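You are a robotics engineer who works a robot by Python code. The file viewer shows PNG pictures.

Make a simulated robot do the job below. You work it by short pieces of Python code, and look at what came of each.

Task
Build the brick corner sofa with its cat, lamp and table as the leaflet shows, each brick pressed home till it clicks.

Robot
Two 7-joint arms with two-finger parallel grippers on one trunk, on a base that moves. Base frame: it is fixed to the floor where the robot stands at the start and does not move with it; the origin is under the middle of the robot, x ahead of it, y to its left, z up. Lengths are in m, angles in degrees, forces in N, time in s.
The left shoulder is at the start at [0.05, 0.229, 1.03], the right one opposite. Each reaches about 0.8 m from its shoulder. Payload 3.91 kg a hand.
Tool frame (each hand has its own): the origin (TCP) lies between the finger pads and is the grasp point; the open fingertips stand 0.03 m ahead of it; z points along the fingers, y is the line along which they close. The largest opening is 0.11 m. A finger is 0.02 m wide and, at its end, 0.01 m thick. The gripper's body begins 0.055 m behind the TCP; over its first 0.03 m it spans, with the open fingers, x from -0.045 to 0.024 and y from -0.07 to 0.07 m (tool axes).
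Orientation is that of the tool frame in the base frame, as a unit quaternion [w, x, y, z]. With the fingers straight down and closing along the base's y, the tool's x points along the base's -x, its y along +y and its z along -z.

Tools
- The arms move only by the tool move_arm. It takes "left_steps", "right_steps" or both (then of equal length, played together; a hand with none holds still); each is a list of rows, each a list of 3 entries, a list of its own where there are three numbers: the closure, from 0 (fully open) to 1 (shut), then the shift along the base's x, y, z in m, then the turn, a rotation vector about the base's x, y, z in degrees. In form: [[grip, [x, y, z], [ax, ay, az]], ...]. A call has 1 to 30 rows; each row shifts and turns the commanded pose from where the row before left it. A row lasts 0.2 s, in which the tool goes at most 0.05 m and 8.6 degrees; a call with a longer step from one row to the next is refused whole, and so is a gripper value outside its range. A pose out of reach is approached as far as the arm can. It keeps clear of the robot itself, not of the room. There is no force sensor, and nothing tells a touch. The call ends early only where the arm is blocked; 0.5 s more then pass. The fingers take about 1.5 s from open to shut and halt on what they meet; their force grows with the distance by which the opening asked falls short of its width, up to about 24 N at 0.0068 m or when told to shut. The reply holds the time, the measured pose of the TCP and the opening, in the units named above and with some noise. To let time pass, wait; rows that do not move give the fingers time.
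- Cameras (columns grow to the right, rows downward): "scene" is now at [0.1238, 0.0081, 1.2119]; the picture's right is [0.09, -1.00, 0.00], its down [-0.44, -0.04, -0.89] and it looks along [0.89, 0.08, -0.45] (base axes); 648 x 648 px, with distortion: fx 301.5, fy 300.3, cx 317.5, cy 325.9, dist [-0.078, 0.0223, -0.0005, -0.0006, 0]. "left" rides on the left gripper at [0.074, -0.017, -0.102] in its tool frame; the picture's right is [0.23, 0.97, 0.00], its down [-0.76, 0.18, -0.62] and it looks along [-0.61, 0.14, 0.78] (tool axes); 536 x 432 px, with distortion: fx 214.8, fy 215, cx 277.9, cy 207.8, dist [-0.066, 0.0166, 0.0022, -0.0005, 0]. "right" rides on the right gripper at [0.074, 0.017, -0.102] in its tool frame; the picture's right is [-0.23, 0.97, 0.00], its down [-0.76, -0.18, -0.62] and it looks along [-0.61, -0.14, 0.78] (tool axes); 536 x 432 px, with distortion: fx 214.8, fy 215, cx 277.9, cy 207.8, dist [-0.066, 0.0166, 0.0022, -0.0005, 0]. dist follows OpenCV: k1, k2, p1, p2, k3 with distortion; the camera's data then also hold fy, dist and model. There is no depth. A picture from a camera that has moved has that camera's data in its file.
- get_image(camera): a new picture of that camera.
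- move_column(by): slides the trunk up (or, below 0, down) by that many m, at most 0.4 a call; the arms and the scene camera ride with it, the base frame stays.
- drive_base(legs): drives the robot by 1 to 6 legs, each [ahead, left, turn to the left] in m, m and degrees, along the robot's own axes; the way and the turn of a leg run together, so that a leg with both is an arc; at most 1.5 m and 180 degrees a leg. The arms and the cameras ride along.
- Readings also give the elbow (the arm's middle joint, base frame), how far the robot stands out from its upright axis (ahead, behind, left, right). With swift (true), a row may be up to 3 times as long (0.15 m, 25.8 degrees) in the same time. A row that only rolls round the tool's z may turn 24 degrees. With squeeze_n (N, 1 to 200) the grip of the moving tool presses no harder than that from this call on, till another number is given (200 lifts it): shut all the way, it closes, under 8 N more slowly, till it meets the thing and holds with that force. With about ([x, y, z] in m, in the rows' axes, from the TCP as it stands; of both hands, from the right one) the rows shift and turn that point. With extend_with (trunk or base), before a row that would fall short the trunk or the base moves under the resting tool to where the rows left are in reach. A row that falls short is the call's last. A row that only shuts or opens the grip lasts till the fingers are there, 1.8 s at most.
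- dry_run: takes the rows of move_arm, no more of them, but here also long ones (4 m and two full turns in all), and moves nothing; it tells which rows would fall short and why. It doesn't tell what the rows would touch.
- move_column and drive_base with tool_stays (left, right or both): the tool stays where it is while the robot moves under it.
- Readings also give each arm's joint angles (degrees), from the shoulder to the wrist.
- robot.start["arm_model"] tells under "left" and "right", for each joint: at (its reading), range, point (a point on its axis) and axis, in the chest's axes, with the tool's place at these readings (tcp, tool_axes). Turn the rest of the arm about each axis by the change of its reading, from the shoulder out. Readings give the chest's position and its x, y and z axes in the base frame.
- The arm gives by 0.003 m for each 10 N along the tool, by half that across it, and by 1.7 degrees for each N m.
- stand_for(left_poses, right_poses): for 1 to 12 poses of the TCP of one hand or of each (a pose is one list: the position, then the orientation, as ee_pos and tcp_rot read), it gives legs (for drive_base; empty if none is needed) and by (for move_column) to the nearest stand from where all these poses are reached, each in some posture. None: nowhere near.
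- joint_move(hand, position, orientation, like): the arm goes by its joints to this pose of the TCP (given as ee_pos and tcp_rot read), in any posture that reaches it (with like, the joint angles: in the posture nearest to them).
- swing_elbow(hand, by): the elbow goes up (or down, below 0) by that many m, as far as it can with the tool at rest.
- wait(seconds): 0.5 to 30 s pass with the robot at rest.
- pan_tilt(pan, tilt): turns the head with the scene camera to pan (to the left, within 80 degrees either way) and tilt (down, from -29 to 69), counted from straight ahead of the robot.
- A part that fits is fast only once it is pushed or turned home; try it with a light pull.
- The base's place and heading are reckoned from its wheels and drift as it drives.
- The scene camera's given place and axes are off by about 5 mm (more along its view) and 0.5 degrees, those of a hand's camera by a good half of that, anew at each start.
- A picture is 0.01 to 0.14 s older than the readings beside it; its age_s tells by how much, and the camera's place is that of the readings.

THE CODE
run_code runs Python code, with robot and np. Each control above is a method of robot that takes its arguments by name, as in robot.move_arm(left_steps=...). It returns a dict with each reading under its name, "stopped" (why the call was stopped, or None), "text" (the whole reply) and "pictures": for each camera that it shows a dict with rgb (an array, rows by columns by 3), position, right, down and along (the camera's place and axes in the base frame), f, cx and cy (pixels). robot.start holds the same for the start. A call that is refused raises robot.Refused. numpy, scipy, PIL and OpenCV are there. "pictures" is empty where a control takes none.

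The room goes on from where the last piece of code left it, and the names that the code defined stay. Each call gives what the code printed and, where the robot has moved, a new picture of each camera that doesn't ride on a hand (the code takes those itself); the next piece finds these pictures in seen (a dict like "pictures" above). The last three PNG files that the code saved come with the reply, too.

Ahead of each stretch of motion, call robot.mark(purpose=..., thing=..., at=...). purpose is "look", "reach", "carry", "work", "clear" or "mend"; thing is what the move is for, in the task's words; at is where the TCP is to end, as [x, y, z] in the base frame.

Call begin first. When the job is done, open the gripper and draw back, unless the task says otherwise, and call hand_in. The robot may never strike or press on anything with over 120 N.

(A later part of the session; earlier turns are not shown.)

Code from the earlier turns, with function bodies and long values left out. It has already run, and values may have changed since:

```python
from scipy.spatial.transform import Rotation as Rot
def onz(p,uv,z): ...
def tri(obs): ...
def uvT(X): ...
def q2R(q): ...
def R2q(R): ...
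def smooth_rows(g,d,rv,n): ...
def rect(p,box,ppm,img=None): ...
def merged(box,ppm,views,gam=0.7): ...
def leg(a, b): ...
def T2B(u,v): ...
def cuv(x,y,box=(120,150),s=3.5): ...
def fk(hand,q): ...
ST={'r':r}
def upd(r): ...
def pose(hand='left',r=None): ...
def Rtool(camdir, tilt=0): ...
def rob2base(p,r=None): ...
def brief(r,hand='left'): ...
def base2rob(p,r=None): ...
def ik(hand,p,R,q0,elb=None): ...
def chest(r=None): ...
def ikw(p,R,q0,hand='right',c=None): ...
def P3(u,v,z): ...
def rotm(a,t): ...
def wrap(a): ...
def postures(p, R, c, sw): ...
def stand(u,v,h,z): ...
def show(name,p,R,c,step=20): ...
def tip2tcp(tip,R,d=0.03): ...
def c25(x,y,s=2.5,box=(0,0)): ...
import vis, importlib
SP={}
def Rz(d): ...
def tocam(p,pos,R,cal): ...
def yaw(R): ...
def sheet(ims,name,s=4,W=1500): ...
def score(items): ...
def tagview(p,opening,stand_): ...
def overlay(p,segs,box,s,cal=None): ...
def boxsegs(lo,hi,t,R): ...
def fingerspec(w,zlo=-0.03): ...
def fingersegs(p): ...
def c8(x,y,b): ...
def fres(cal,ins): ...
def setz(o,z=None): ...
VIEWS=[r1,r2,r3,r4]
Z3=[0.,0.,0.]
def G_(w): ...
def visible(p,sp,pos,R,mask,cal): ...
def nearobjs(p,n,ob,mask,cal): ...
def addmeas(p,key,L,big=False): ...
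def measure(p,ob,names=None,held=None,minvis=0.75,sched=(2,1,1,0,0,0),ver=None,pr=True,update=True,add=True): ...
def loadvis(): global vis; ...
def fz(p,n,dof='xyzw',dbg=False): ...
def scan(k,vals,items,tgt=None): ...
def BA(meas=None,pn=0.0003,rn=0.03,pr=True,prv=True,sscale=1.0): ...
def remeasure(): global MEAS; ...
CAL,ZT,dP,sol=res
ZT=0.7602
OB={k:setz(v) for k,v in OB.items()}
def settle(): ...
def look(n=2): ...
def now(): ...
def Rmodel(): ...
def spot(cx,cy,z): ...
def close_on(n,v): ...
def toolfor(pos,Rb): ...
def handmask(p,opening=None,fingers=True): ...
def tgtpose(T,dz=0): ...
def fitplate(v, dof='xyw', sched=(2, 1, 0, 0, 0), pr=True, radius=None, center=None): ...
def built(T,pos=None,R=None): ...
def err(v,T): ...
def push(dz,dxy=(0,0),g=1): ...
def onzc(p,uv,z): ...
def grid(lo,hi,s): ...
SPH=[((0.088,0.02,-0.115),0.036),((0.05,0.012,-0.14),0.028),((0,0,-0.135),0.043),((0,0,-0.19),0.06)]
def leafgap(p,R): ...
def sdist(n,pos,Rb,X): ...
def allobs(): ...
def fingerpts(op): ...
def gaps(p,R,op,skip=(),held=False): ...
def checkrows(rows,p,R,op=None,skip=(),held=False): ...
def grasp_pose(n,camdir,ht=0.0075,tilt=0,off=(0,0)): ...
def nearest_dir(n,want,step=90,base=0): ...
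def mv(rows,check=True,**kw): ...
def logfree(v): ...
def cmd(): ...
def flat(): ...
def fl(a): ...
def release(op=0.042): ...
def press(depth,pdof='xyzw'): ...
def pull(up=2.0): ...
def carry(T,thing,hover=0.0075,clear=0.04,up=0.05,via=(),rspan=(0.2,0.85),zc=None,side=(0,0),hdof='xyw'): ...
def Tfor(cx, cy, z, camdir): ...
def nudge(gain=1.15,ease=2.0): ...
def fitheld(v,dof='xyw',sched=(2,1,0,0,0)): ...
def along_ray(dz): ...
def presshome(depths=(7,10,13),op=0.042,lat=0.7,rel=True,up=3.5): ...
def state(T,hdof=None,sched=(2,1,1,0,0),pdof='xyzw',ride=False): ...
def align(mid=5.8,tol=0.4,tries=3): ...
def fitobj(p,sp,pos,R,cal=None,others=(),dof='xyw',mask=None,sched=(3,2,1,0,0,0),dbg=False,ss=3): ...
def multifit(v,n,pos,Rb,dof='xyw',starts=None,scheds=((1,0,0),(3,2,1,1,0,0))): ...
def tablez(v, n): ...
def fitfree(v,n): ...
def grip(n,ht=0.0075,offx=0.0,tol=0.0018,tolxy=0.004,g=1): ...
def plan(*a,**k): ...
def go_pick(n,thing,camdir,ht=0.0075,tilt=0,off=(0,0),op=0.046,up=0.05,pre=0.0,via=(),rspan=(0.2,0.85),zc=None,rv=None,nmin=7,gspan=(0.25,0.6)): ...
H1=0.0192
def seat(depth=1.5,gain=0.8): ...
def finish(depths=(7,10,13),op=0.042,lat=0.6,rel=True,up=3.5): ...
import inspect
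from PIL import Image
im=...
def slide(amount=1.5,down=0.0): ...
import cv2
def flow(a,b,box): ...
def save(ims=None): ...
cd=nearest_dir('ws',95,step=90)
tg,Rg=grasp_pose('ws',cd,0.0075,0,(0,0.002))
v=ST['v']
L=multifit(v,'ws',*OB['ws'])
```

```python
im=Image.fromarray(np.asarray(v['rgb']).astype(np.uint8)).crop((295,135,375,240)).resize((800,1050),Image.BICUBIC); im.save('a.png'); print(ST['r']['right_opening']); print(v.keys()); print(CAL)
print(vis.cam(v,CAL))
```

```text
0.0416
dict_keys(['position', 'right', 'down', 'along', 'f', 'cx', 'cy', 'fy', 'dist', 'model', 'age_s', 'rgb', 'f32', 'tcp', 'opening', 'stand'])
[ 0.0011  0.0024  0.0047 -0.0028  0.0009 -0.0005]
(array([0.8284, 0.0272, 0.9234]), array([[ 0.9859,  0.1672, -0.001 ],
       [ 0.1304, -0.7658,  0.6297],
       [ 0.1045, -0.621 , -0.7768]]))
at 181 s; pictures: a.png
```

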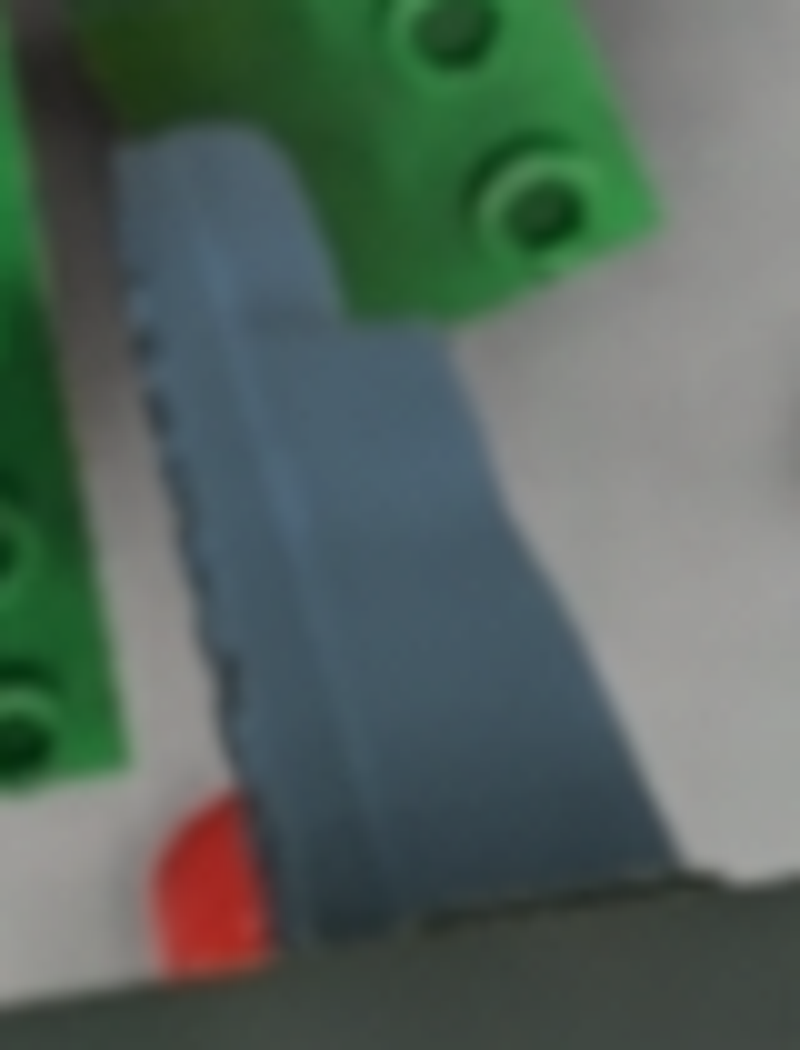

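```python
o,M=vis.cam(v,CAL); t,R=v['tcp']
def ray(px,py,v=v):
    K=np.array([[v['f'],0,v['cx']],[0,v['fy'],v['cy']],[0,0,1]]); q=cv2.undistortPoints(np.array([[[px,py]]],float),K,np.array(v['dist'],float))[0,0]
    o,M=vis.cam(v,CAL); return o,np.r_[q,1]@M if abs(M[2]@np.array(v['along']))>0.99 else M@np.r_[q,1]
for X in (0.010,):
  for nm,(a,b) in dict(tipin=(115,150),tipout=(275,135),out1=(345,320),step=(445,325),o2=(505,510),o3=(570,615),o4=(685,865),in1=(175,510),in2=(280,930)).items():
    o,d=ray(295+a/10-0.5,135+b/10-0.5); o=R.inv().apply(o-t); d=R.inv().apply(d); s=(X-o[0])/d[0]; P=(o+s*d)*1000; print(nm,P.round(1))
```

```text
tipin [10.  21.7 28.8]
tipout [10.  31.5 26.2]
out1 [10.  31.3  2. ]
step [10.  36.  -0.6]
o2 [ 10.   34.9 -17.9]
o3 [ 10.   35.6 -26.3]
o4 [ 10.   35.7 -42.1]
in1 [ 10.   20.3 -12.8]
in2 [ 10.   20.7 -42. ]
at 181 s; pictures: none, as the robot has not moved
```

```python
def fingerpts(op):
    w=op/2; X=np.r_[grid([-.01,w,.003],[.01,w+.011,.03],0.0034),grid([-.0105,w,-.04],[.0105,w+.0155,.004],0.004)]; return np.r_[X,X*[1,-1,1]]
L=multifit(v,'ws',*OB['ws']); OB['ws']=((OB['ws'][0]+L['pos'])/2,OB['ws'][1])
cd=nearest_dir('ws',95,step=90)
for ht,ox in [(0.026,-0.002),(0.017,-0.002),(0.0075,-0.0045)]:
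    tg,Rg=grasp_pose('ws',cd,ht,0,(ox,0.002)); print(ht,gaps(tg,Rg,0.042))
```

```text
0.026 [(5.0, 'g24a'), (5.0, 'g26'), (5.0, 'k4')]
0.017 [(0.4, 'g26'), (0.6, 'g24a'), (3.2, 'ws')]
0.0075 [(0.7, 'ws'), (2.9, 'g26'), (3.0, 'g24a')]
at 181 s; pictures: none, as the robot has not moved
```

```python
v=go_pick('ws','white slope',cd,ht=0.0075,off=(-0.003,0.002),op=0.042,pre=0.019)
L=fitplate(v,'xyzw',sched=(2,1,0,0,0)); OB['plate']=(L['pos'],L['R']); dzp=L['pos'][2]-ZT; print('plate z off',dzp)
Lf=fitfree(v,'ws')
t,R=v['tcp']; print('ws in tool',R.inv().apply(Lf['pos']-t)*1000,'rel plate',Rmodel().inv().apply(Lf['pos']-OB['plate'][0])*1000)
print(tablez(v,'ws'))
save([L['img'],Lf['img']]); Image.fromarray(np.asarray(v['rgb']).astype(np.uint8)).resize((1072,864),Image.BICUBIC).save('a.png')
```

```text
fingers at grasp [(1.4, 'g26'), (1.5, 'g24a'), (6.0, 'k4')] leaflet (0.08546079682412275, 4)
rows 7 least gap (5.1, 'g24b', 0) leaflet [0.079 4.    5.   ]
t 182.3 uv [ 0.8146 -0.2639] z 0.8169 camdir 116.66 zax [-0.0042 -0.0068 -1.    ] open 0.0416 q [86.5, 68.0, -113.4, 101.0, -96.5, 63.8, 63.2] elb [ 1.0556 -0.3833] 1.1386
landed [-0.21  1.08 18.73]
   meas-cmd [-2.44  1.68 -0.4  -0.19  0.23 -0.32]
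ws moved by [0.6 0.9] -0.0 rms 5.1
plate [ 713.78 -307.41] z 759.89 yaw 90.86 up [ 0. -0.] rms 6.1 sd [0.02 0.02 0.03 0.01]
plate z off -0.0003111816483454266
ws free z 760.34 +- 0.13 rms 5.1 in tool [ 1.87 -2.3  56.1 ] yaw off 0.24
ws in tool [ 1.8728 -2.2965 56.0993] rel plate [-42.8103  99.6027   0.4553]
table z by [('plate', 759.89, 26.21, 6.1), ('wr', 763.23, 1.13, 9.9)]
[('plate', np.float64(759.89), np.float64(26.21), np.float64(6.1)), ('wr', np.float64(763.23), np.float64(1.13), np.float64(9.9))]
at 182 s; pictures: scene, im0.png, im1.png, a.png
```

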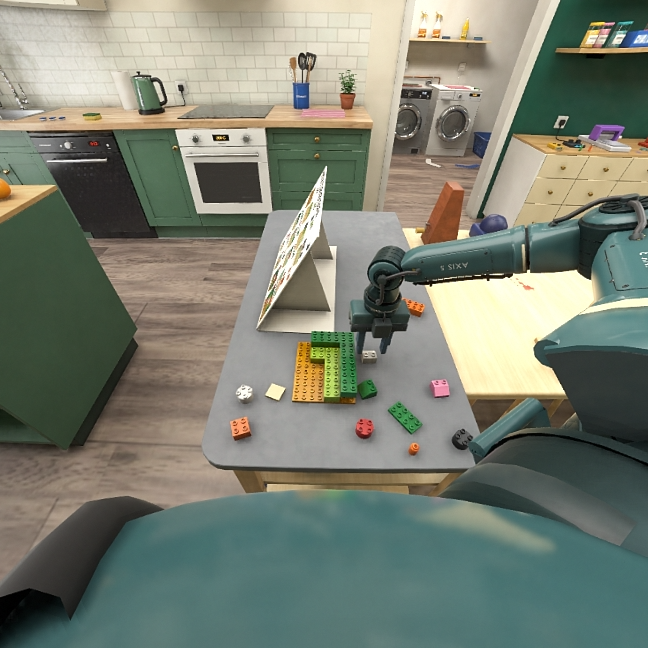

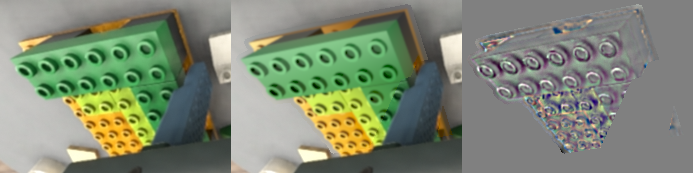

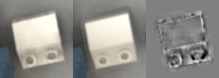

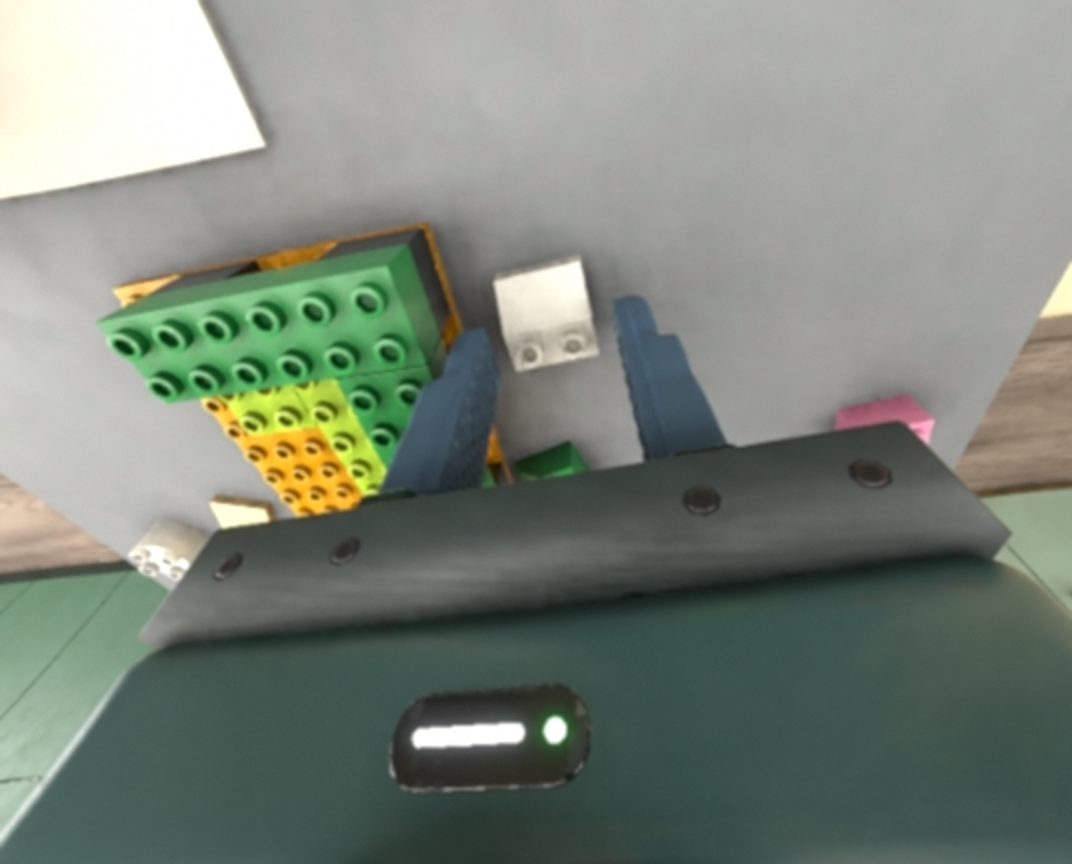

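```python
t,R=v['tcp']; yv=R.as_matrix()[:,1]; g=ST['g']
robot.mark(purpose='reach',thing='white slope',at=fl(t+[0,0,-0.0186]))
mv([[g,fl(yv*0.0010+[0,0,-0.007]),Z3],[g,fl(yv*0.0008+[0,0,-0.007]),Z3],[g,fl(yv*0.0005+[0,0,-0.0046]),Z3]],check=False)
v=look(); ST['v']=v
L=fitplate(v,'xyzw',sched=(2,1,0,0,0)); OB['plate']=(L['pos'],L['R']); print('plate z',L['pos'][2],uvT(L['pos']))
L2=multifit(v,'ws',*OB['ws']); OB['ws']=(L2['pos'],L2['R']); Lf=fitfree(v,'ws')
t,R=v['tcp']; print('ws in tool',R.inv().apply(Lf['pos']-t)*1000,'rel plate',Rmodel().inv().apply(Lf['pos']-OB['plate'][0])*1000)
save([L['img'],Lf['img']])
```

```text
plate [ 713.94 -306.13] z 762.27 yaw 90.6 up [ 0. -0.] rms 6.3 sd [0.03 0.03 0.03 0.02]
plate z 0.7622738675093149 [ 0.7139 -0.3061]
ws free z 761.75 +- 0.09 rms 3.9 in tool [ 2.18 -4.61 37.08] yaw off 0.1
ws in tool [ 2.1792 -4.6061 37.0843] rel plate [-42.6224  98.9267  -0.5223]
at 183 s; pictures: scene, im0.png, im1.png
```

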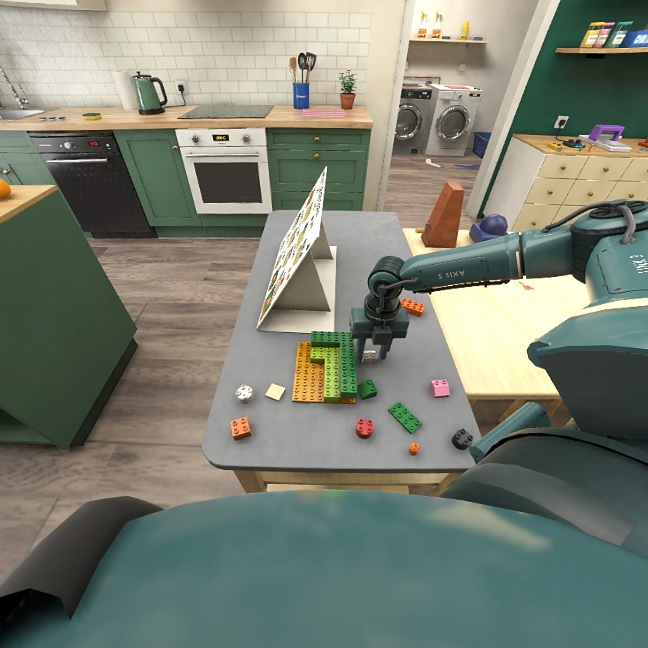

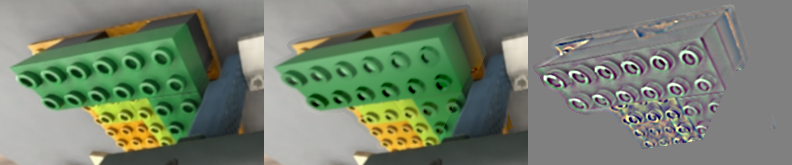

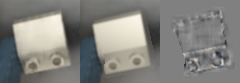

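```python
grip('ws',offx=-0.002,tolxy=0.007)
T=Tfor(5,5,H1,180); print(T)
assert T[3]==0
carry(T,'white slope',side=(0,-0.003),clear=0.045)
def freez():
    keep=ST['held']; h,Lh=fitheld(ST['v'],'xyzw',sched=(1,0,0,0,0,0,0)); ST['held']=h; err(ST['v'],ST['T']); ST['held']=keep
freez(); save()
```

```text
ws free z 761.75 +- 0.1 rms 3.9 in tool [ 2.18 -4.61 37.09] yaw off 0.1
table z by [('plate', 761.77, 21.49, 4.9), ('wr', 762.93, 0.79, 7.9)]
table z used 761.76
opening 0.0306
held [ 2.17  0.   37.07]
(5, 5, 0.0192, 0)
camdir -179.4 fingers at target [(3.1, 'l24b'), (3.4, 'l24a'), (4.1, 'g24a')] opened [(3.1, 'l24b'), (3.4, 'l24a'), (4.1, 'g24a')] leaflet (0.052933937645657646, 1)
rows 17 least gap (2.3, 'table', 0) leaflet [ 0.005  1.    10.   ]
Traceback (most recent call last):
  File "code107", line 4, in <module>
    carry(T,'white slope',side=(0,-0.003),clear=0.045)
    ~~~~~^^^^^^^^^^^^^^^^^^^^^^^^^^^^^^^^^^^^^^^^^^^^^
  File "code57", line 24, in carry
    try: checkrows(rows,p,R,op=ST['r']['right_opening']+0.001,held=True)
         ~~~~~~~~~^^^^^^^^^^^^^^^^^^^^^^^^^^^^^^^^^^^^^^^^^^^^^^^^^^^^^^
  File "code52", line 39, in checkrows
    if min(worst)[0]<1.0 or min(lg)[0]<0.008: raise RuntimeError('too close: %s'%worst)
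                                              ^^^^^^^^^^^^^^^^^^^^^^^^^^^^^^^^^^^^^^^^^
RuntimeError: too close: [(2.3, 'table', 0), (3.8, 'table', 0), (8.2, 'g24a', 1), (8.4, 'g24a', 1), (11.5, 'g24a', 2), (12.7, 'g24a', 2), (12.4, 'g24a', 3), (12.2, 'g24a', 3), (13.9, 'g24a', 4), (17.6, 'g24a', 4), (20.6, 'g24a', 5), (23.9, 'g24a', 5), (22.3, 'g24a', 6), (22.5, 'g24a', 6), (21.7, 'g24a', 7), (21.9, 'g24a', 7), (21.9, 'g24a', 8), (21.9, 'g24a', 8), (21.9, 'g24a', 9), (22.0, 'g24a', 9), (22.0, 'g24a', 10), (22.0, 'g24a', 10), (22.0, 'g24a', 11), (22.0, 'g24a', 11), (20.8, 'g24a', 12), (19.5, 'g24a', 12), (14.7, 'g24a', 13), (10.9, 'g24a', 13), (6.7, 'g24a', 14), (3.4, 'g24a', 14), (3.2, 'g24a', 15), (3.2, 'g24a', 15), (3.2, 'g24a', 16), (3.2, 'g24a', 16)]
at 184 s; pictures: scene
```

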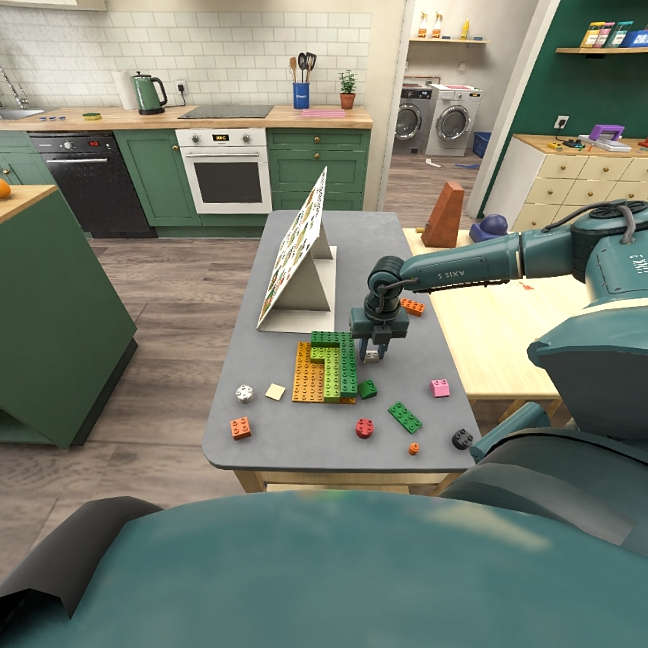

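```python
print(SPH)
def carrytest(T,hover=0.0075,clear=0.04,up=0.05,via=(),rspan=(0.2,0.85),zc=None,side=(0,0)):
    flat(); tg,Rt=tgtpose(T); p,R=cmd()
    zc=zc or max(p[2]+up,tg[2]+clear); hv=tg+Rmodel().apply([side[0],side[1],hover])
    rows=plan(p,R,[np.r_[p[:2],zc],*via,np.r_[hv[:2],zc],hv],Rt,g0=1,rspan=rspan,vmax=0.04,rad=0.02)
    try: checkrows(rows,p,R,op=ST['r']['right_opening']+0.001,held=True)
    except RuntimeError as ex: print('  refused')
    return rows
zc=tgtpose(T)[0][2]+0.045
for via,rs in [((),(0.1,0.6)),((P3(0.79,-0.315,zc),),(0.15,0.7)),((P3(0.79,-0.325,zc),),(0.12,0.7)),((P3(0.78,-0.315,zc),),(0.12,0.62))]:
    carrytest(T,side=(0,-0.003),clear=0.045,via=via,rspan=rs)
```

```text
[((0.088, 0.02, -0.115), 0.036), ((0.05, 0.012, -0.14), 0.028), ((0, 0, -0.135), 0.043), ((0, 0, -0.19), 0.06)]
rows 22 least gap (1.9, 'table', 0) leaflet [ 0.016  1.    10.   ]
rows 20 least gap (2.1, 'table', 0) leaflet [0.034 1.    9.   ]
rows 19 least gap (2.3, 'table', 0) leaflet [0.037 1.    8.   ]
rows 22 least gap (1.9, 'table', 0) leaflet [0.029 1.    9.   ]
at 184 s; pictures: none, as the robot has not moved
```

```python
carry(T,'white slope',side=(0,-0.003),clear=0.045,via=(P3(0.79,-0.315,zc),),rspan=(0.15,0.7))
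def freez():
    keep=ST['held']; h,Lh=fitheld(ST['v'],'xyzw',sched=(1,0,0,0,0,0,0)); ST['held']=h; err(ST['v'],ST['T']); ST['held']=keep
freez(); save()
```

```text
camdir -179.4 fingers at target [(3.1, 'l24b'), (3.4, 'l24a'), (4.1, 'g24a')] opened [(3.1, 'l24b'), (3.4, 'l24a'), (4.1, 'g24a')] leaflet (0.052933937645657646, 1)
rows 20 least gap (2.1, 'table', 0) leaflet [0.034 1.    9.   ]
t 188.1 uv [ 0.7298 -0.3054] z 0.8297 camdir -157.74 zax [ 0.0019 -0.0098 -0.9999] open 0.0306 q [89.8, 55.8, -114.6, 104.6, -96.2, 66.0, -7.1] elb [ 1.0003 -0.354 ] 1.1433
plate [ 713.29 -307.15] z 760.53 yaw 90.89 up [0. 0.] rms 7.1 sd [0.01 0.01 0.01 0.01]
held ws [ 2.17  0.03 37.07] change [ 0.    0.03 -0.  ] rot [ 0.    0.   -0.15] rms 5.6 sd [0.02 0.02 0.08]
brick - target (model X,Y,Z mm) [-2.06 -1.9   6.85] rot [-0.21 -0.04 -0.48]
   reported z 830.05 deflection -0.32
   meas-cmd [-2.22  1.95 -0.48 -0.13  0.17 -0.14]
held ws [ 2.05 -0.01 37.3 ] change [-0.12 -0.04  0.22] rot [ 0.    0.   -0.02] rms 5.5 sd [0.07 0.02 0.12 0.08]
brick - target (model X,Y,Z mm) [-2.02 -1.77  6.63] rot [-0.21 -0.04 -0.5 ]
at 188 s; pictures: scene, im0.png, im1.png
```

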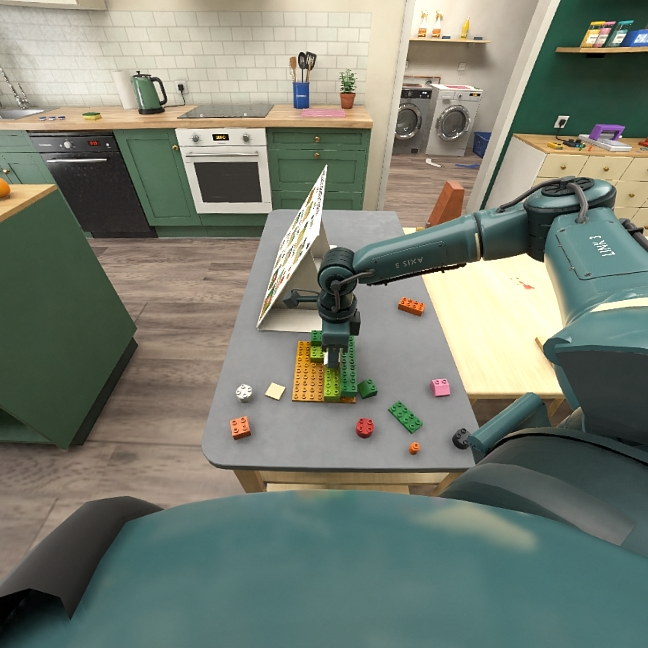

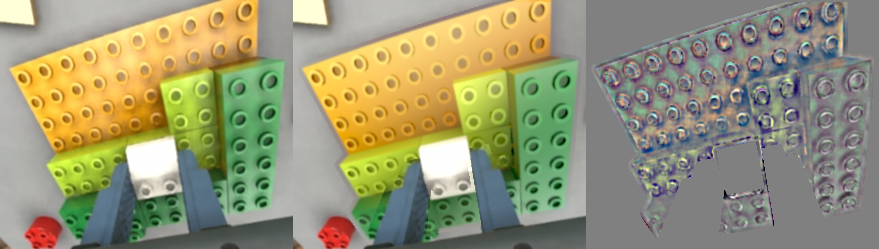

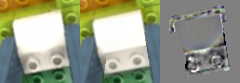

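```python
along_ray(-0.0001)
ok=finish(depths=(7.5,10,13)); print(ok)
```

```text
brick - target (model X,Y,Z mm) [-2.04 -1.84  6.75] rot [-0.21 -0.04 -0.48]
plate [ 713.28 -307.98] z 760.09 yaw 90.8 up [0. 0.] rms 6.2 sd [0.01 0.01 0.01 0.01]
brick - target (model X,Y,Z mm) [-0.37 -0.99  6.82] rot [-0.1  -0.01  0.08]
   reported z 829.68 deflection -0.62
   cmd [1.54 1.69] 0 got [1.67 0.85 0.07]
plate [ 712.38 -308.37] z 759.81 yaw 90.82 up [0. 0.] rms 6.7 sd [0.01 0.01 0.01 0.01]
brick - target (model X,Y,Z mm) [ 0.15 -0.06  3.2 ] rot [-0.1   0.02 -0.  ]
   reported z 825.77 deflection 0.79
   seat cmd [0.29 0.8 ] got [ 0.52  0.93 -3.63] chest [0.983, -0.4819, 1.153]
plate [ 713.64 -308.02] z 761.02 yaw 90.78 up [0. 0.] rms 6.2 sd [0.01 0.01 0.01 0.01]
held ws [ 2.11  0.02 37.03] change [-0.   -0.   -0.14] rot [0. 0. 0.] rms 4.5 sd [0.04]
brick - target (model X,Y,Z mm) [ 0.13 -0.16 -0.03] rot [ 0.07  0.09 -0.08]
   reported z 823.77 deflection 7.79
plate [ 713.86 -308.53] z 763.37 yaw 90.85 up [-0.003   0.0022] rms 6.4 sd [0.01 0.01 0.02 0.02 0.02 0.01]
held ws [ 2.11  0.02 37.03] change [ 0.   -0.   -0.15] rot [0. 0. 0.] rms 4.6 sd [0.04]
brick - target (model X,Y,Z mm) [ 0.12 -0.08 -0.25] rot [-0.21  0.08 -0.04]
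   reported z 825.91 deflection -1.07
hand rose 2.14
HOLDS
plate [ 713.33 -306.99] z 759.57 yaw 90.94 up [0. 0.] rms 5.9 sd [0.01 0.01 0.01 0.01]
True
at 192 s; pictures: scene
```

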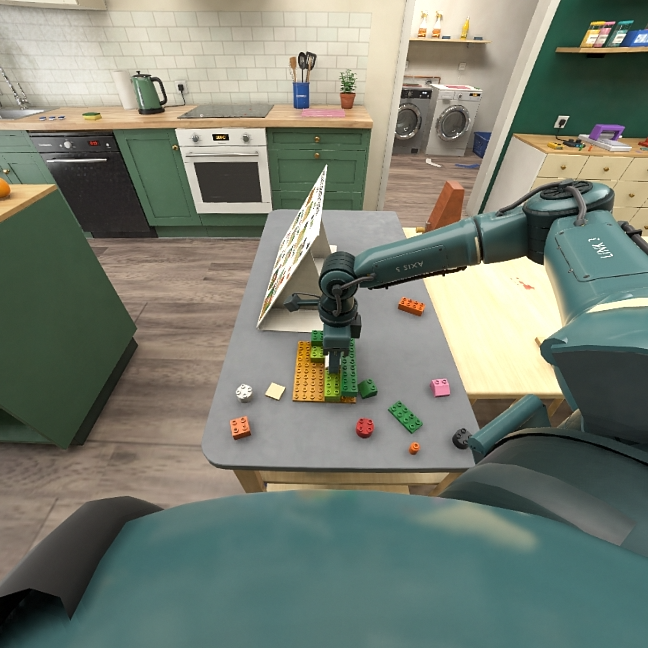

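```python
cd=nearest_dir('gs',200,step=90); print(cd-22, uvT(OB['gs'][0]), Rmodel().inv().apply(OB['gs'][0]-OB['plate'][0])*1000)
for oy in (0.002,0.004,0.005,0.006):
  for op in (0.042,0.046):
    tg,Rg=grasp_pose('gs',cd,0.0075,0,(0,oy)); print(oy,op,gaps(tg,Rg,op,skip=('gs',)),gaps(tg,Rg,0.032,skip=('gs',)))
for v_ in VIEWS[-14:]:
    try:
        L=multifit(v_,'gs',*OB['gs']); print(uvT(v_['tcp'][0]).round(3),uvT(L['pos']).round(4),round(yaw(L['R'])-22,1),round(L['rms'],1))
    except Exception as ex: print('x',str(ex)[:40])
```

```text
199.88832477584094 [ 0.8022 -0.3553] [49.7663 88.0774  0.    ]
0.002 0.042 [(4.4, 'g24b'), (5.0, 'g24a'), (6.5, 'plate')] [(6.1, 'g24b'), (7.5, 'table'), (8.1, 'plate')]
0.002 0.046 [(3.8, 'g24a'), (3.8, 'g24b'), (5.8, 'plate')] [(6.1, 'g24b'), (7.5, 'table'), (8.1, 'plate')]
0.004 0.042 [(6.3, 'g24b'), (6.5, 'g24a'), (7.5, 'table')] [(7.5, 'table'), (8.0, 'g24b'), (9.9, 'plate')]
0.004 0.046 [(5.7, 'g24a'), (5.7, 'g24b'), (7.5, 'table')] [(7.5, 'table'), (8.0, 'g24b'), (9.9, 'plate')]
0.005 0.042 [(7.3, 'g24b'), (7.4, 'g24a'), (7.5, 'table')] [(7.5, 'table'), (8.9, 'g24b'), (10.7, 'g24a')]
0.005 0.046 [(6.6, 'g24a'), (6.7, 'g24b'), (7.5, 'table')] [(7.5, 'table'), (8.9, 'g24b'), (10.7, 'g24a')]
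0.006 0.042 [(7.5, 'table'), (8.2, 'g24b'), (8.3, 'g24a')] [(7.5, 'table'), (9.8, 'g24b'), (11.4, 'g24a')]
0.006 0.046 [(7.5, 'table'), (7.6, 'g24a'), (7.7, 'g24b')] [(7.5, 'table'), (9.8, 'g24b'), (11.4, 'g24a')]
[ 0.761 -0.359] [ 0.8034 -0.3556] -70.0 1.9
[ 0.762 -0.355] [ 0.8029 -0.3555] -70.0 1.7
[ 0.762 -0.353] [ 0.8027 -0.3555] -70.0 1.7
[ 0.762 -0.352] [ 0.8033 -0.3541] -70.0 1.8
[ 0.762 -0.354] [ 0.8033 -0.3553] -69.8 1.8
[ 0.762 -0.355] [ 0.8029 -0.3558] -69.8 1.9
[ 0.815 -0.265] [ 0.8035 -0.3548] -69.3 1.6
x min() iterable argument is empty
[ 0.73  -0.305] [ 0.8032 -0.3554] -64.9 3.0
[ 0.73  -0.307] [ 0.8036 -0.3565] -63.0 3.2
[ 0.731 -0.308] [ 0.8032 -0.3569] -59.1 4.1
[ 0.732 -0.308] [ 0.7951 -0.3521] -81.9 4.7
[ 0.732 -0.308] [ 0.8062 -0.3533] -34.8 5.4
[ 0.731 -0.306] [ 0.8011 -0.3549] -65.7 2.8
at 192 s; pictures: none, as the robot has not moved
```

```python
OB['gs']=(P3(0.803,-0.3554,ZT),Rz(22-70.0))
cd=nearest_dir('gs',200,step=90)
v=go_pick('gs','green slope',cd,off=(0,0.003),op=0.042,up=0.04); save()
Image.fromarray(np.asarray(v['rgb']).astype(np.uint8)).resize((1072,864),Image.BICUBIC).save('a.png')
```

```text
fingers at grasp [(6.1, 'g24b'), (6.4, 'g24a'), (7.5, 'table')] leaflet (0.13750927794423368, 4)
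rows 7 least gap (3.9, 'g24b', 0) leaflet [0.055 1.    0.   ]
t 193.4 uv [ 0.806  -0.3552] z 0.7974 camdir -138.16 zax [ 0.004  -0.0049 -1.    ] open 0.0417 q [87.6, 69.0, -121.5, 118.0, -108.1, 61.2, -22.7] elb [ 1.0611 -0.3858] 1.1369
landed [ 0.68 -0.47 -0.55]
   meas-cmd [-1.72  0.55 -0.78 -0.04 -0.01 -0.24]
gs moved by [-1.  -0.2] -0.3 rms 2.2
at 193 s; pictures: scene, im0.png, a.png
```

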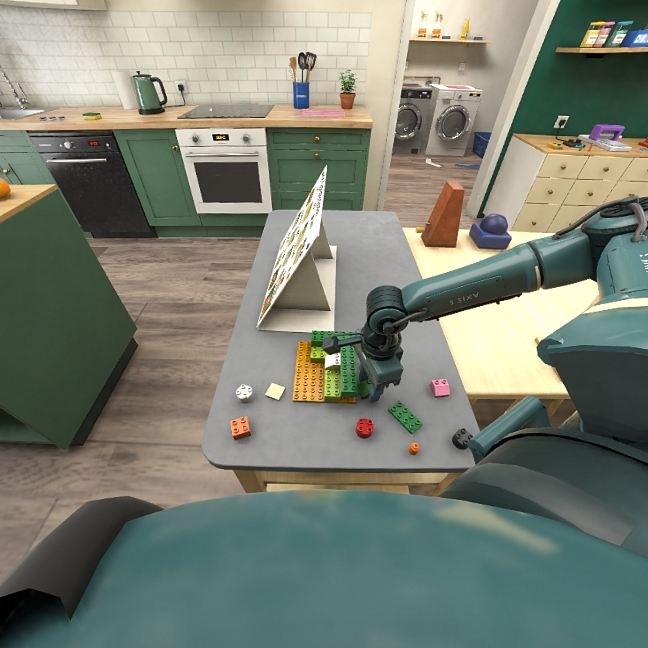

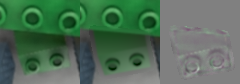

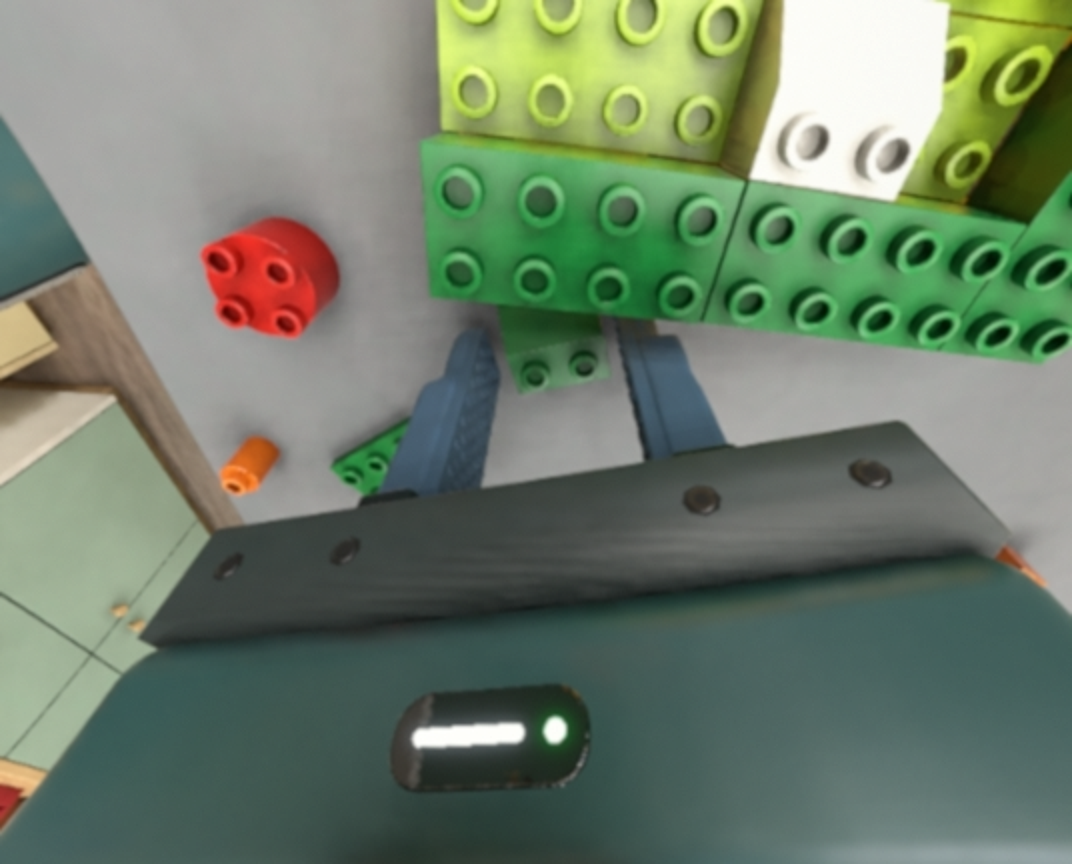

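```python
L=fitplate(v,'xyzw',sched=(2,1,0,0,0)); OB['plate']=(L['pos'],L['R']); print(L['pos'][2])
grip('gs',offx=-0.003)
def carry(T,thing,hover=0.0075,clear=0.04,up=0.05,via=(),rspan=(0.2,0.85),zc=None,side=(0,0),hdof='xyw',lift=(0,0),test=False,rv=None):
    flat(); tg,Rt=tgtpose(T); p,R=cmd(); print('camdir',round(yaw(Rt)-22,1),'fingers at target',gaps(tg,Rt,0.0315),'opened',gaps(tg,Rt,0.042),'leaflet',leafgap(tg,Rt))
    zc=zc or max(p[2]+up,tg[2]+clear); hv=tg+Rmodel().apply([side[0],side[1],hover]); lf=Rz(22).apply([lift[0],lift[1],0])
    rows=plan(p,R,[np.r_[p[:2],zc]+lf,*via,np.r_[hv[:2],zc],hv],Rt,rv=rv,g0=1,rspan=rspan,vmax=0.04,rad=0.02)
    try: checkrows(rows,p,R,op=ST['r']['right_opening']+0.001,held=True)
    except RuntimeError as ex:
        import ast; w=ast.literal_eval(str(ex)[11:]); bad=[x for x in w if x[0]<1.0 and not(x[2]<2 and x[1]=='table')]
        if bad or not [x for x in w if x[0]<1.0]: raise
    if test:
        pp,RR=p,R; o=[]
        for g,d,w in rows: pp=pp+d; RR=Rot.from_rotvec(np.radians(w))*RR; o.append(gaps(pp,RR,ST['r']['right_opening']+0.001,held=True)[0])
        print(o); print(robot.dry_run(right_steps=rows)['text'][:300]); return rows
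    robot.mark(purpose='carry',thing=thing,at=fl(tg)); ST['T']=T; ST['thing']=thing
    r=mv(rows); brief(r,'right'); e=state(T,hdof=hdof,sched=(3,2,1,1,0,0,0)); logfree(ST['v']); return e
T=Tfor(9,5,H1,180); print(T)
rows=carry(T,'green slope',side=(0,-0.003),clear=0.042,lift=(0.006,0),rspan=(0.3,0.8),test=True)
```

```text
plate [ 713.9  -307.63] z 759.84 yaw 90.81 up [ 0. -0.] rms 5.3 sd [0.   0.   0.01 0.  ]
0.7598422964009963
gs free z 761.12 +- 0.28 rms 2.2 in tool [ 4.88  1.15 36.03] yaw off -0.54
table z by [('plate', 759.75, 8.01, 5.1), ('rr', 760.12, 0.1, 4.7), ('o11', 760.71, 0.55, 5.9)]
table z used 760.27
opening 0.0307
held [ 4.44  0.   36.88]
(9, 5, 0.0192, 0)
camdir -179.2 fingers at target [(1.8, 'g24b'), (3.1, 'l24a'), (5.7, 'k3')] opened [(1.8, 'g24b'), (3.1, 'l24a'), (5.7, 'k3')] leaflet (np.float64(0.11875739246625641), 0)
rows 7 least gap (3.2, 'g24b', 5) leaflet [0.11 0.   4.  ]
[(3.7, 'k3'), (6.0, 'g24b'), (17.0, 'g24b'), (19.0, 'g24b'), (15.8, 'g24b'), (3.2, 'g24b'), (3.2, 'g24b')]
every row is in reach
at 194 s; pictures: scene
```

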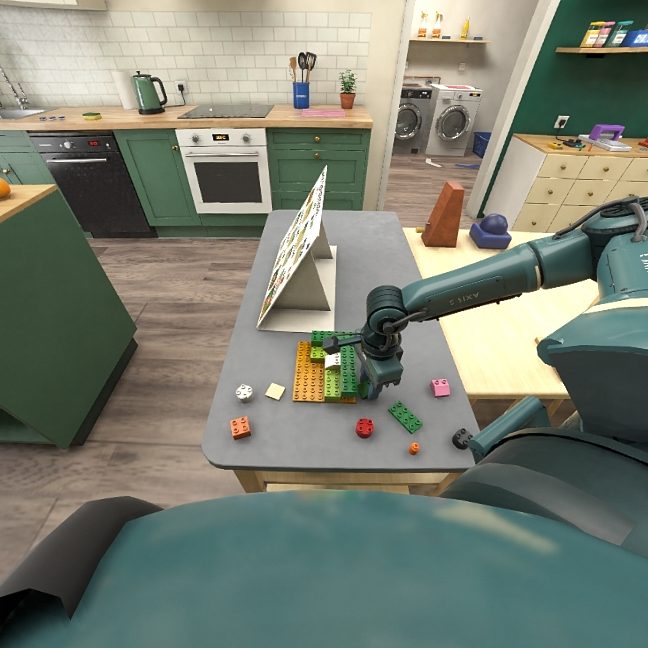

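```python
def carry(T,thing,hover=0.0075,clear=0.04,up=0.05,via=(),rspan=(0.2,0.85),zc=None,side=(0,0),hdof='xyw',lift=(0,0),test=False,rv=None,nmin=9,drop=2.0):
    flat(); tg,Rt=tgtpose(T); p,R=cmd(); print('camdir',round(yaw(Rt)-22,1),'fingers at target',gaps(tg,Rt,0.0315),'opened',gaps(tg,Rt,0.042),'leaflet',leafgap(tg,Rt))
    zc=zc or max(p[2]+up,tg[2]+clear); sd=Rmodel().apply([side[0],side[1],0]); hv=tg+sd+[0,0,hover]; lf=Rz(22).apply([lift[0],lift[1],0])
    rows=plan(p,R,[np.r_[p[:2],zc]+lf,*via,np.r_[hv[:2],zc]+sd*drop,hv],Rt,rv=rv,g0=1,rspan=rspan,vmax=0.04,rad=0.02,nmin=nmin)
    try: checkrows(rows,p,R,op=ST['r']['right_opening']+0.001,held=True)
    except RuntimeError as ex:
        import ast; w=ast.literal_eval(str(ex)[11:]); bad=[x for x in w if x[0]<1.0 and not(x[2]<2 and x[1]=='table')]
        if bad or not [x for x in w if x[0]<1.0]: raise
    if test:
        pp,RR=p,R; o=[]
        for g,d,w in rows: pp=pp+d; RR=Rot.from_rotvec(np.radians(w))*RR; o.append(gaps(pp,RR,ST['r']['right_opening']+0.001,held=True)[0])
        print(o); print(robot.dry_run(right_steps=rows)['text'][:300]); return rows
    robot.mark(purpose='carry',thing=thing,at=fl(tg)); ST['T']=T; ST['thing']=thing
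    r=mv(rows); brief(r,'right'); e=state(T,hdof=hdof,sched=(3,2,1,1,0,0,0)); logfree(ST['v']); return e
assert T[3]==0
carry(T,'green slope',side=(0,-0.003),clear=0.042,lift=(0.006,0),rspan=(0.3,0.75))
freez(); save()
```

```text
camdir -179.2 fingers at target [(1.8, 'g24b'), (3.1, 'l24a'), (5.7, 'k3')] opened [(1.8, 'g24b'), (3.1, 'l24a'), (5.7, 'k3')] leaflet (np.float64(0.11875739246625641), 0)
rows 9 least gap (3.2, 'g24b', 8) leaflet [0.11 0.   6.  ]
t 196.1 uv [ 0.732  -0.3695] z 0.8291 camdir -157.04 zax [ 0.0028 -0.0035 -1.    ] open 0.0307 q [87.9, 57.3, -114.9, 117.6, -103.8, 67.2, 5.5] elb [ 1.008  -0.3567] 1.1376
plate [ 713.69 -307.23] z 762.15 yaw 90.87 up [-0.  0.] rms 6.4 sd [0.   0.01 0.01 0.01]
held gs [ 3.96  0.09 36.88] change [-0.48  0.09 -0.  ] rot [ 0.    0.   -0.15] rms 2.5 sd [0.03 0.04 0.09]
brick - target (model X,Y,Z mm) [-0.65 -2.66  7.26] rot [-0.03 -0.26 -0.  ]
   reported z 831.89 deflection 1.71
   meas-cmd [-3.06  2.04  1.42 -0.25 -0.04  0.08]
held gs [ 3.17 -0.1  38.41] change [-0.79 -0.18  1.53] rot [-0.   -0.    0.08] rms 2.4 sd [0.12 0.04 0.21 0.11]
brick - target (model X,Y,Z mm) [-0.46 -1.87  5.73] rot [-0.03 -0.26  0.08]
at 196 s; pictures: scene, im0.png, im1.png
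```

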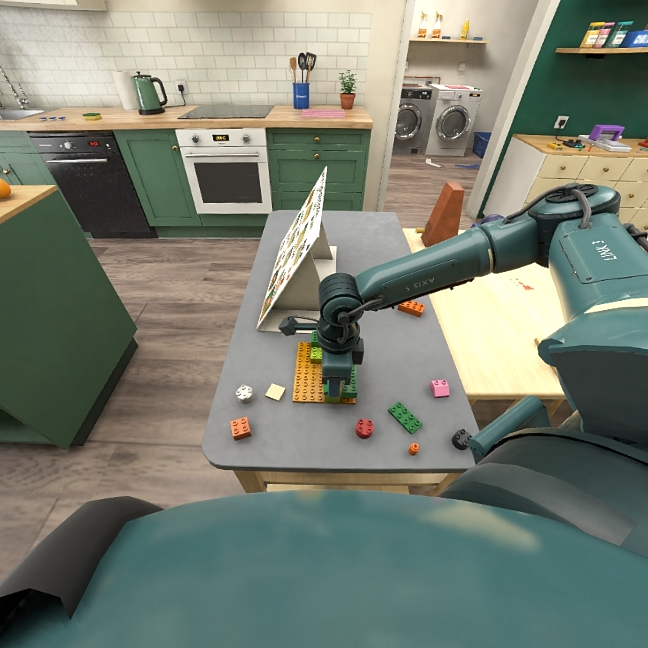

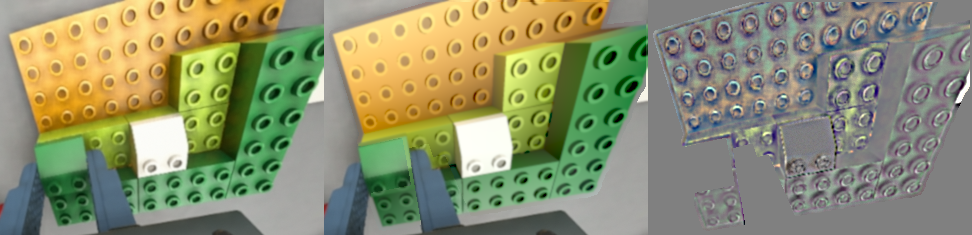

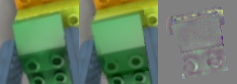

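```python
along_ray(-0.0007)
ok=finish(depths=(7.5,10,13)); print(ok)
```

```text
brick - target (model X,Y,Z mm) [-0.54 -2.29  6.56] rot [-0.03 -0.26 -0.  ]
plate [ 712.68 -306.68] z 760.34 yaw 90.92 up [-0.  0.] rms 6.7 sd [0.   0.01 0.01 0.01]
brick - target (model X,Y,Z mm) [ 0.44 -0.37  6.67] rot [ 0.06 -0.22  0.06]
   reported z 830.2 deflection -0.13
   cmd [0.33 2.14] 0 got [0.98 1.92 0.11]
plate [ 713.29 -307.93] z 760.43 yaw 90.84 up [0. 0.] rms 6.7 sd [0.   0.01 0.01 0.  ]
brick - target (model X,Y,Z mm) [ 0.05 -0.13  3.26] rot [-0.1 -0.1  0.1]
   reported z 826.85 deflection 1.7
   seat cmd [-0.35  0.29] got [-0.39  0.24 -3.42] chest [0.9836, -0.4807, 1.1564]
plate [ 714.37 -307.82] z 759.82 yaw 90.81 up [0. 0.] rms 6.4 sd [0.   0.01 0.01 0.  ]
held gs [ 3.59 -0.01 37.6 ] change [-0.    0.    0.03] rot [ 0.  0. -0.] rms 2.3 sd [0.04]
brick - target (model X,Y,Z mm) [ 0.08 -0.19  0.1 ] rot [-0.13 -0.04  0.06]
   reported z 823.09 deflection 6.94
plate [ 714.38 -308.78] z 761.53 yaw 91.04 up [-0.0064  0.0103] rms 6.8 sd [0.01 0.01 0.01 0.01 0.01 0.01]
held gs [ 3.59 -0.01 37.58] change [-0. -0. -0.] rot [0. 0. 0.] rms 2.6 sd [0.04]
brick - target (model X,Y,Z mm) [ 0.03 -0.12  0.3 ] rot [-0.07  0.32 -0.02]
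   reported z 825.81 deflection -1.35
hand rose 2.71
HOLDS
plate [ 714.49 -307.69] z 760.66 yaw 91.1 up [0. 0.] rms 11.0 sd [0.01 0.02 0.02 0.01]
True
at 200 s; pictures: scene
```

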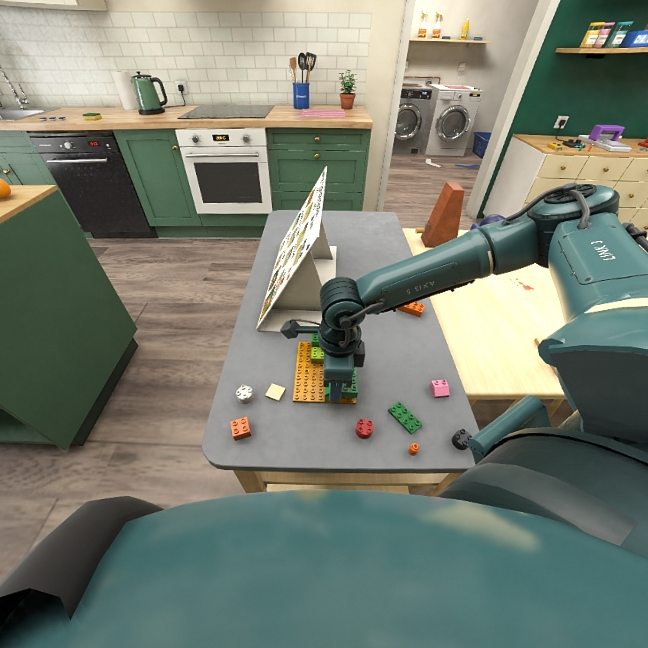

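```python
v=ST['v']; L=fitplate(v,'xyzabw',sched=(2,1,0,0,0)); save([L['img']]); Image.fromarray(np.asarray(v['rgb']).astype(np.uint8)).resize((1072,864),Image.BICUBIC).save('a.png')
```

```text
plate [ 714.71 -306.76] z 761.4 yaw 90.65 up [-0.0058  0.002 ] rms 7.2 sd [0.01 0.01 0.01 0.01 0.02 0.01]
at 200 s; pictures: im0.png, a.png
```

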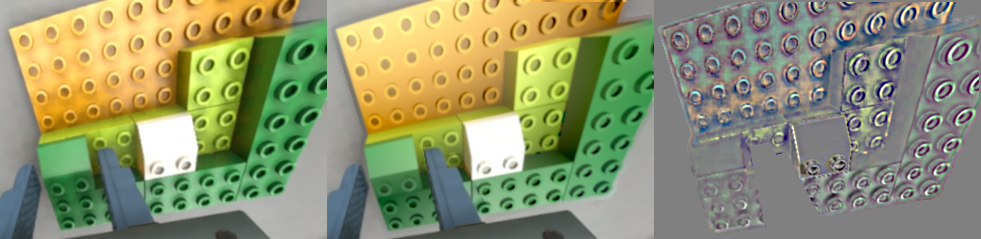

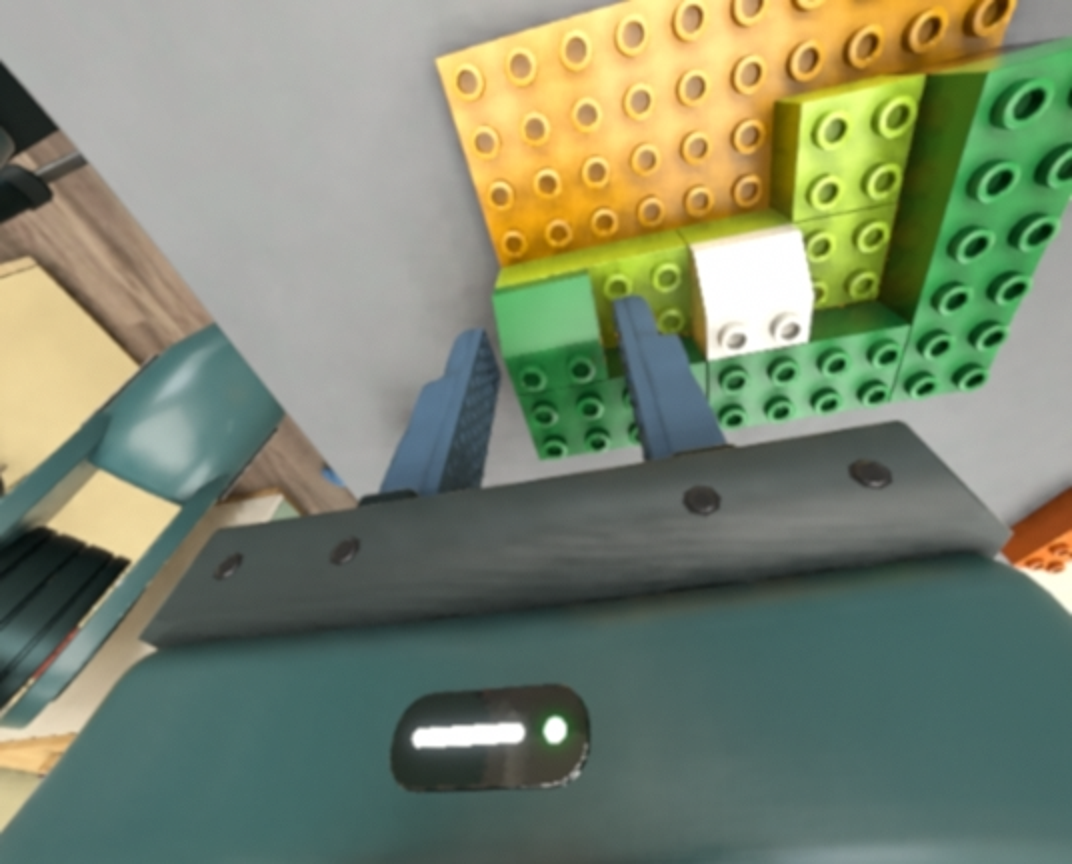

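```python
cd=nearest_dir('pink',280,step=90); print(cd-22)
v=go_pick('pink','pink slope',cd,off=(0,0.002),op=0.046,up=0.04,rspan=(0.15,0.85)); save()
```

```text
279.83028931667343
fingers at grasp [(7.5, 'table'), (56.7, 'gp'), (92.3, 'kr')] leaflet (0.24204486468206554, 4)
rows 18 least gap (3.2, 'g24b', 0) leaflet [0.112 0.    2.   ]
t 203.9 uv [ 0.9558 -0.3424] z 0.797 camdir -58.31 zax [ 0.0027  0.0008 -1.    ] open 0.0455 q [87.0, 96.3, -120.8, 117.4, -106.9, 60.4, -130.9] elb [ 1.1649 -0.4926] 1.1411
landed [-1.08  0.76 -0.26]
   meas-cmd [-3.52  1.94 -0.4  -0.15 -0.16 -0.15]
pink moved by [ 0.6 -1.3] -0.9 rms 3.5
at 204 s; pictures: scene, im0.png
```

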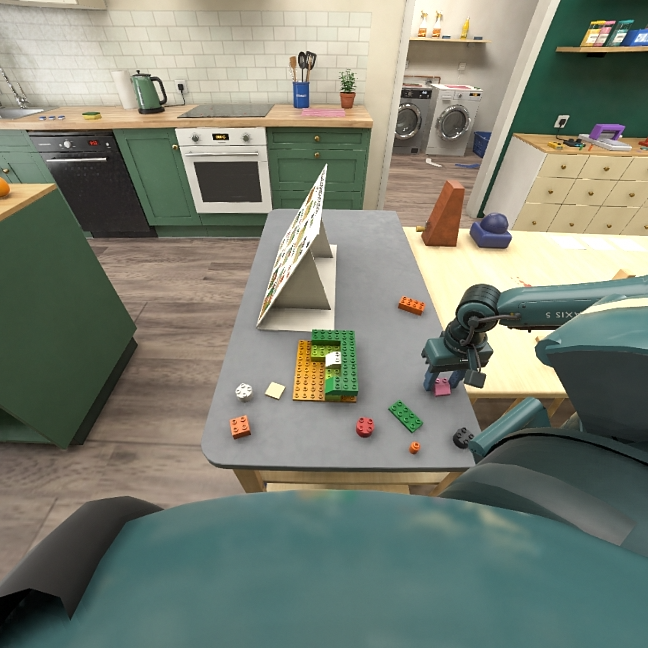

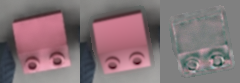

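```python
Image.fromarray(np.asarray(v['rgb']).astype(np.uint8)).resize((1072,864),Image.BICUBIC).save('a.png')
ims=[]
for n in ['gp','kr','o11','rr']:
    try:
        L=multifit(v,n,*OB[n]); print(n,uvT(L['pos']).round(4),round(yaw(L['R'])-22,1),round(L['rms'],1)); ims.append(L['img'])
    except Exception as ex: print(n,'x',str(ex)[:40])
Lf=fitfree(v,'pink')
tb=tablez(v,'pink')
```

```text
gp [ 0.8735 -0.4121] -51.2 5.9
kr x min() iterable argument is empty
o11 x min() iterable argument is empty
rr x min() iterable argument is empty
(ims, name, s=4, W=1500)
pink free z 760.85 +- 0.11 rms 3.4 in tool [ 4.91 -0.73 36.61] yaw off -0.92
table z by [('plate', 760.24, 115.64, 2.0)]
at 204 s; pictures: a.png
```

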